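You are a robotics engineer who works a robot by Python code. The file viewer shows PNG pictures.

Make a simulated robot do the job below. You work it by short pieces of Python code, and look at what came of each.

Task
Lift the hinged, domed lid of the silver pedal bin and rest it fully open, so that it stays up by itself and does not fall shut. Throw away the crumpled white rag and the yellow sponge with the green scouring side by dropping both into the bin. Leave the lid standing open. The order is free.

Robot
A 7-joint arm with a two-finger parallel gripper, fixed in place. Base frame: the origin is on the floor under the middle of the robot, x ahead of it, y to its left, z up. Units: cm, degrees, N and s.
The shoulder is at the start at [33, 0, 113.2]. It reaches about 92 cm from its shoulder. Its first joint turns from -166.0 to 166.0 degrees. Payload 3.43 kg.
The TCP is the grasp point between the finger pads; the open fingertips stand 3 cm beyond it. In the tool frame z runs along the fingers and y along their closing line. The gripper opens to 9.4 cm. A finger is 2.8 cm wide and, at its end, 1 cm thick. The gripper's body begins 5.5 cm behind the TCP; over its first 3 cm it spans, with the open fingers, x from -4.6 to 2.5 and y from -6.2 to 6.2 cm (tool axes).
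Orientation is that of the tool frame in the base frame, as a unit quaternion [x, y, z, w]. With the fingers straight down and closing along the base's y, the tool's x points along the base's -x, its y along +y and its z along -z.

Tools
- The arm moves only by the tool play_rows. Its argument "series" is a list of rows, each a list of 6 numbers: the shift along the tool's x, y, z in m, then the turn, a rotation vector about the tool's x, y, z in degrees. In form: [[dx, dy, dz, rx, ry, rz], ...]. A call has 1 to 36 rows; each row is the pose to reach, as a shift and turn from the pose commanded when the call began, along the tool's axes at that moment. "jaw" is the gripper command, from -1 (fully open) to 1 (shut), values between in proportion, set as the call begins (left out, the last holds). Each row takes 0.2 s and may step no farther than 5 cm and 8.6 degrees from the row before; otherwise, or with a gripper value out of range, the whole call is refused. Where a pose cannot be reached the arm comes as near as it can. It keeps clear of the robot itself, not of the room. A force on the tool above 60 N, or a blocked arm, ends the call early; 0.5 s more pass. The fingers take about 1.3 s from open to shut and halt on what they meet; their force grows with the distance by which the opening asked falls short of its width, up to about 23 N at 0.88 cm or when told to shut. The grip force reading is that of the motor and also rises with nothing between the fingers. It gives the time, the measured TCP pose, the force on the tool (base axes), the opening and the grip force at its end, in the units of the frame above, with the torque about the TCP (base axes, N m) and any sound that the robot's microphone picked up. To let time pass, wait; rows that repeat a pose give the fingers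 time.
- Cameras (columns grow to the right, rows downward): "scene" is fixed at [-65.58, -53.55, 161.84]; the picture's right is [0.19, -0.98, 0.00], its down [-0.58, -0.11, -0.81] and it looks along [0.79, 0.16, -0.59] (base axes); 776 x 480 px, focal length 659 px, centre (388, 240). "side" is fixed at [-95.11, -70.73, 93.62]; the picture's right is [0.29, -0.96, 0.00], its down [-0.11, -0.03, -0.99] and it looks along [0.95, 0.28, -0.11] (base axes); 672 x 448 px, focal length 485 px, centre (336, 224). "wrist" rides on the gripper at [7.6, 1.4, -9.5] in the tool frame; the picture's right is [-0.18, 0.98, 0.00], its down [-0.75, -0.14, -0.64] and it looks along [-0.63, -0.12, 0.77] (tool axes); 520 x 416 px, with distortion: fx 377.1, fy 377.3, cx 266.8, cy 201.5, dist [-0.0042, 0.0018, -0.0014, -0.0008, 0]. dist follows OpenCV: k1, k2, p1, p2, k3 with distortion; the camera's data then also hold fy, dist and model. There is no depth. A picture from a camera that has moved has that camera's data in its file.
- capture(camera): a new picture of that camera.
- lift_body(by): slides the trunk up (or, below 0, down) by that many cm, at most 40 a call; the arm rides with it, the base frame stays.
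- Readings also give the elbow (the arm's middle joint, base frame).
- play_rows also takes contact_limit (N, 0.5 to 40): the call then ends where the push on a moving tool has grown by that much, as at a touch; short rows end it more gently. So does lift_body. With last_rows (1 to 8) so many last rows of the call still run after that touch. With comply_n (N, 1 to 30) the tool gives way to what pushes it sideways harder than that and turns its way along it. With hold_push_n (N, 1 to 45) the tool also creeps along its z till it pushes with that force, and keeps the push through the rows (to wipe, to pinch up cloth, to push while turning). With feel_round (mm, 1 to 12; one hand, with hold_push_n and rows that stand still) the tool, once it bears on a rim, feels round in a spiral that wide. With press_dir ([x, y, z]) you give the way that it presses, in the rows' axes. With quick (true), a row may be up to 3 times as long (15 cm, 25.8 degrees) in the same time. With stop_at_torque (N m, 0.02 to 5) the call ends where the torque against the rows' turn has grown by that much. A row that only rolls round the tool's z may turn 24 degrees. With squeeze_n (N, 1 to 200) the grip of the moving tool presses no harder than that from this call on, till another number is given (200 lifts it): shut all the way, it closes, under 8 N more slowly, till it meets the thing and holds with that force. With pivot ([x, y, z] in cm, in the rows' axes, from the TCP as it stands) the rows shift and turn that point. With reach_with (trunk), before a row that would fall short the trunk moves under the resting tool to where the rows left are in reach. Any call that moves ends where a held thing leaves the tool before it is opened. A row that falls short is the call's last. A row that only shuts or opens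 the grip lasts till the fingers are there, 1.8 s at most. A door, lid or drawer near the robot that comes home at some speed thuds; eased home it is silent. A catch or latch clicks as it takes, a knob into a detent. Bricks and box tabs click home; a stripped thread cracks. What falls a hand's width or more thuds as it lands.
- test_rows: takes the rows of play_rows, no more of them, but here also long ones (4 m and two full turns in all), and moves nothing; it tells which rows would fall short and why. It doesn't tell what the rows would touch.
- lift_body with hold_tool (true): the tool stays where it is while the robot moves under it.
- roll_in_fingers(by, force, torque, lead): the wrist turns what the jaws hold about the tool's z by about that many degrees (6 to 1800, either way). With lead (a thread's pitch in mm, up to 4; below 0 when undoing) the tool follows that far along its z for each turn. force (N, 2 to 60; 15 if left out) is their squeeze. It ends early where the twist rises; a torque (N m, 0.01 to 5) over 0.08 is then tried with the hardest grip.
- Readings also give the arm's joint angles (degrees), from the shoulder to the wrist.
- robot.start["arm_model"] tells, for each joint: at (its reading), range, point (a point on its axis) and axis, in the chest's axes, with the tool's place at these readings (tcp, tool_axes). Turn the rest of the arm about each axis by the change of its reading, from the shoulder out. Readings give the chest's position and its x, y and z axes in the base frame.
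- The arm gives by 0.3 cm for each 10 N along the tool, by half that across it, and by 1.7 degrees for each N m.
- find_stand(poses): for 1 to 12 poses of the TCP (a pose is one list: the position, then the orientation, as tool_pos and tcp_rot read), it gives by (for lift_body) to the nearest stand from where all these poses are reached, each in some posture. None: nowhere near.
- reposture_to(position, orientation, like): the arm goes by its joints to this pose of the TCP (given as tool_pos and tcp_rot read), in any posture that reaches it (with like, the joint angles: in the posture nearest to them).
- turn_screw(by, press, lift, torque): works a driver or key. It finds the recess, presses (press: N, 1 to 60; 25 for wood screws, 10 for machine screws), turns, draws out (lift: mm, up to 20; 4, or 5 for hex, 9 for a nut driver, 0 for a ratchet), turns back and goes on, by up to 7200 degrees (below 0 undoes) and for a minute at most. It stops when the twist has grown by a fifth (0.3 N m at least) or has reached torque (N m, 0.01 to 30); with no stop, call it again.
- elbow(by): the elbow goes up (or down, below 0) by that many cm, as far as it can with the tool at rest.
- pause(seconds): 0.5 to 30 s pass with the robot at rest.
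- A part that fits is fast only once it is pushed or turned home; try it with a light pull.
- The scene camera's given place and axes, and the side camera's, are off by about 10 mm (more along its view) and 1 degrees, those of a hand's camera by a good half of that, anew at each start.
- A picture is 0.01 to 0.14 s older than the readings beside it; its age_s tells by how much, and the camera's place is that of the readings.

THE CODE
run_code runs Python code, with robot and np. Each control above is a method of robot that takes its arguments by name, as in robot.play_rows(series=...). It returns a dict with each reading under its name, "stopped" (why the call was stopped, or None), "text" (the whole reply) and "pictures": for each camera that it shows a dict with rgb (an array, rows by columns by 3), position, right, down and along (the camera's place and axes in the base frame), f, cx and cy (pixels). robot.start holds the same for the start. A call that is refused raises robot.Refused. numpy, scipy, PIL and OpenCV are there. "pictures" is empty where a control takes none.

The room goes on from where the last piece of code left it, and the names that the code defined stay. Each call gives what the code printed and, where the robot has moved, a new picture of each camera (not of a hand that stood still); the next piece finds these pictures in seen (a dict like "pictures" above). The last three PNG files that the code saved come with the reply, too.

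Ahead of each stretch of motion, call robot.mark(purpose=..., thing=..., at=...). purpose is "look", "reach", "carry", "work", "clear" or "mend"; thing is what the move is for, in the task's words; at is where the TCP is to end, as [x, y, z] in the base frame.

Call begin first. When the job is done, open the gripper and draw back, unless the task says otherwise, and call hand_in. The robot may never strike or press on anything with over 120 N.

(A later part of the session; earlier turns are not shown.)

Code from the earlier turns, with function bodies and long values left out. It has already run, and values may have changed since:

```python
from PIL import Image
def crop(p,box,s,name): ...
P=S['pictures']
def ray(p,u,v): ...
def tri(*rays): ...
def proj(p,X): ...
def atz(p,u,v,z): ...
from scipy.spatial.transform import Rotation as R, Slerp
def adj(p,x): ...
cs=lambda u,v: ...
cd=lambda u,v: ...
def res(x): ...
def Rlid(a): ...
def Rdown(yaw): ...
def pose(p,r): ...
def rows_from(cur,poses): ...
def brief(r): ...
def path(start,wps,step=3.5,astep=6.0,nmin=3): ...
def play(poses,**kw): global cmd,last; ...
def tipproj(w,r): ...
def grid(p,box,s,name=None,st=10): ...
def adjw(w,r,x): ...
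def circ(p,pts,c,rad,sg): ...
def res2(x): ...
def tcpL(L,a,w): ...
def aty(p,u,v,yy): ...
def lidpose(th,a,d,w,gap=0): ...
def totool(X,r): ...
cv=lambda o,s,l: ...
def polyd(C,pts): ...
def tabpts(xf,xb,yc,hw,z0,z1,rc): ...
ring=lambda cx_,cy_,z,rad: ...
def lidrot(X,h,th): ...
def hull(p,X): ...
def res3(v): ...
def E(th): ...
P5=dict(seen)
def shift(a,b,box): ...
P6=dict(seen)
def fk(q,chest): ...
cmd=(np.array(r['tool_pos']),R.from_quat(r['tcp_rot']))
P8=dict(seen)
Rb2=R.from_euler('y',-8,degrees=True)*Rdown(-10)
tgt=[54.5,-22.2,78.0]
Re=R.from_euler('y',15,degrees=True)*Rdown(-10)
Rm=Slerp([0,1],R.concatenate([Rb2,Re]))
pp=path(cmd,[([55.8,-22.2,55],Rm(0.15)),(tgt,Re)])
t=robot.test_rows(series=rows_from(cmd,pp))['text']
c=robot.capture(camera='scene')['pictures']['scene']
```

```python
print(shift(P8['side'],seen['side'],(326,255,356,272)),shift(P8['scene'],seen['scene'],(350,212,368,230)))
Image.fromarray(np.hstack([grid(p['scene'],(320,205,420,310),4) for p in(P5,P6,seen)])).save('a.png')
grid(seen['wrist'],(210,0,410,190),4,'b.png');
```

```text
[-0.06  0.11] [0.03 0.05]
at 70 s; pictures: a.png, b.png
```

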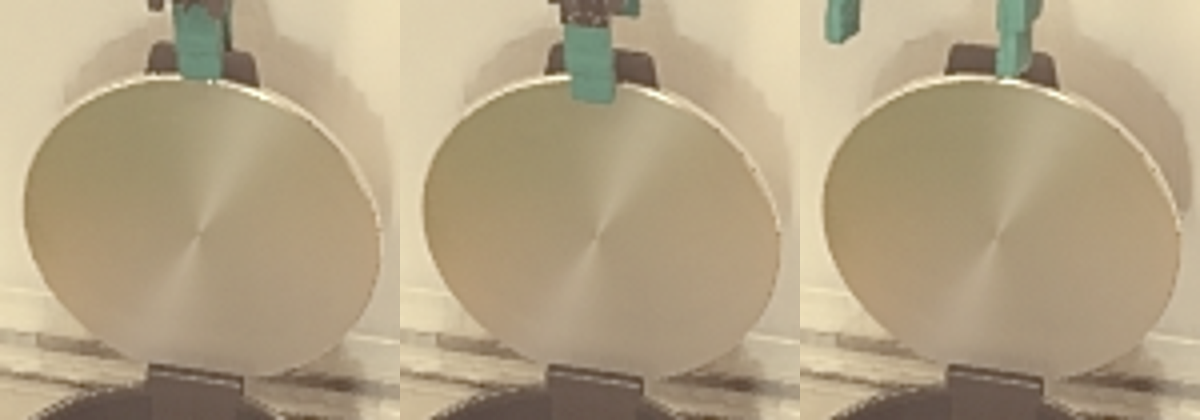

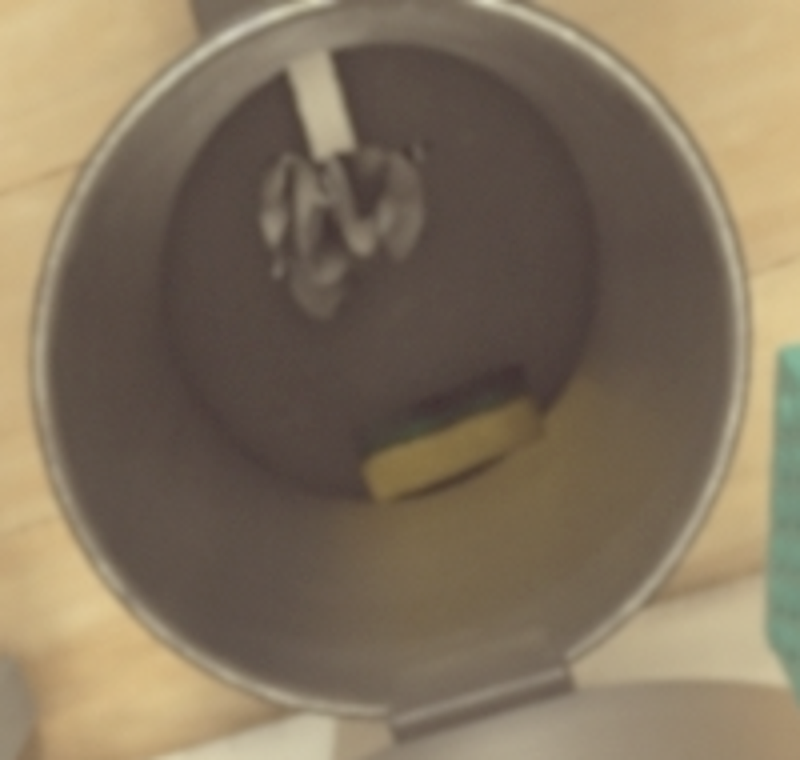

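Request:
hand_in()

```text
Handed in.
```

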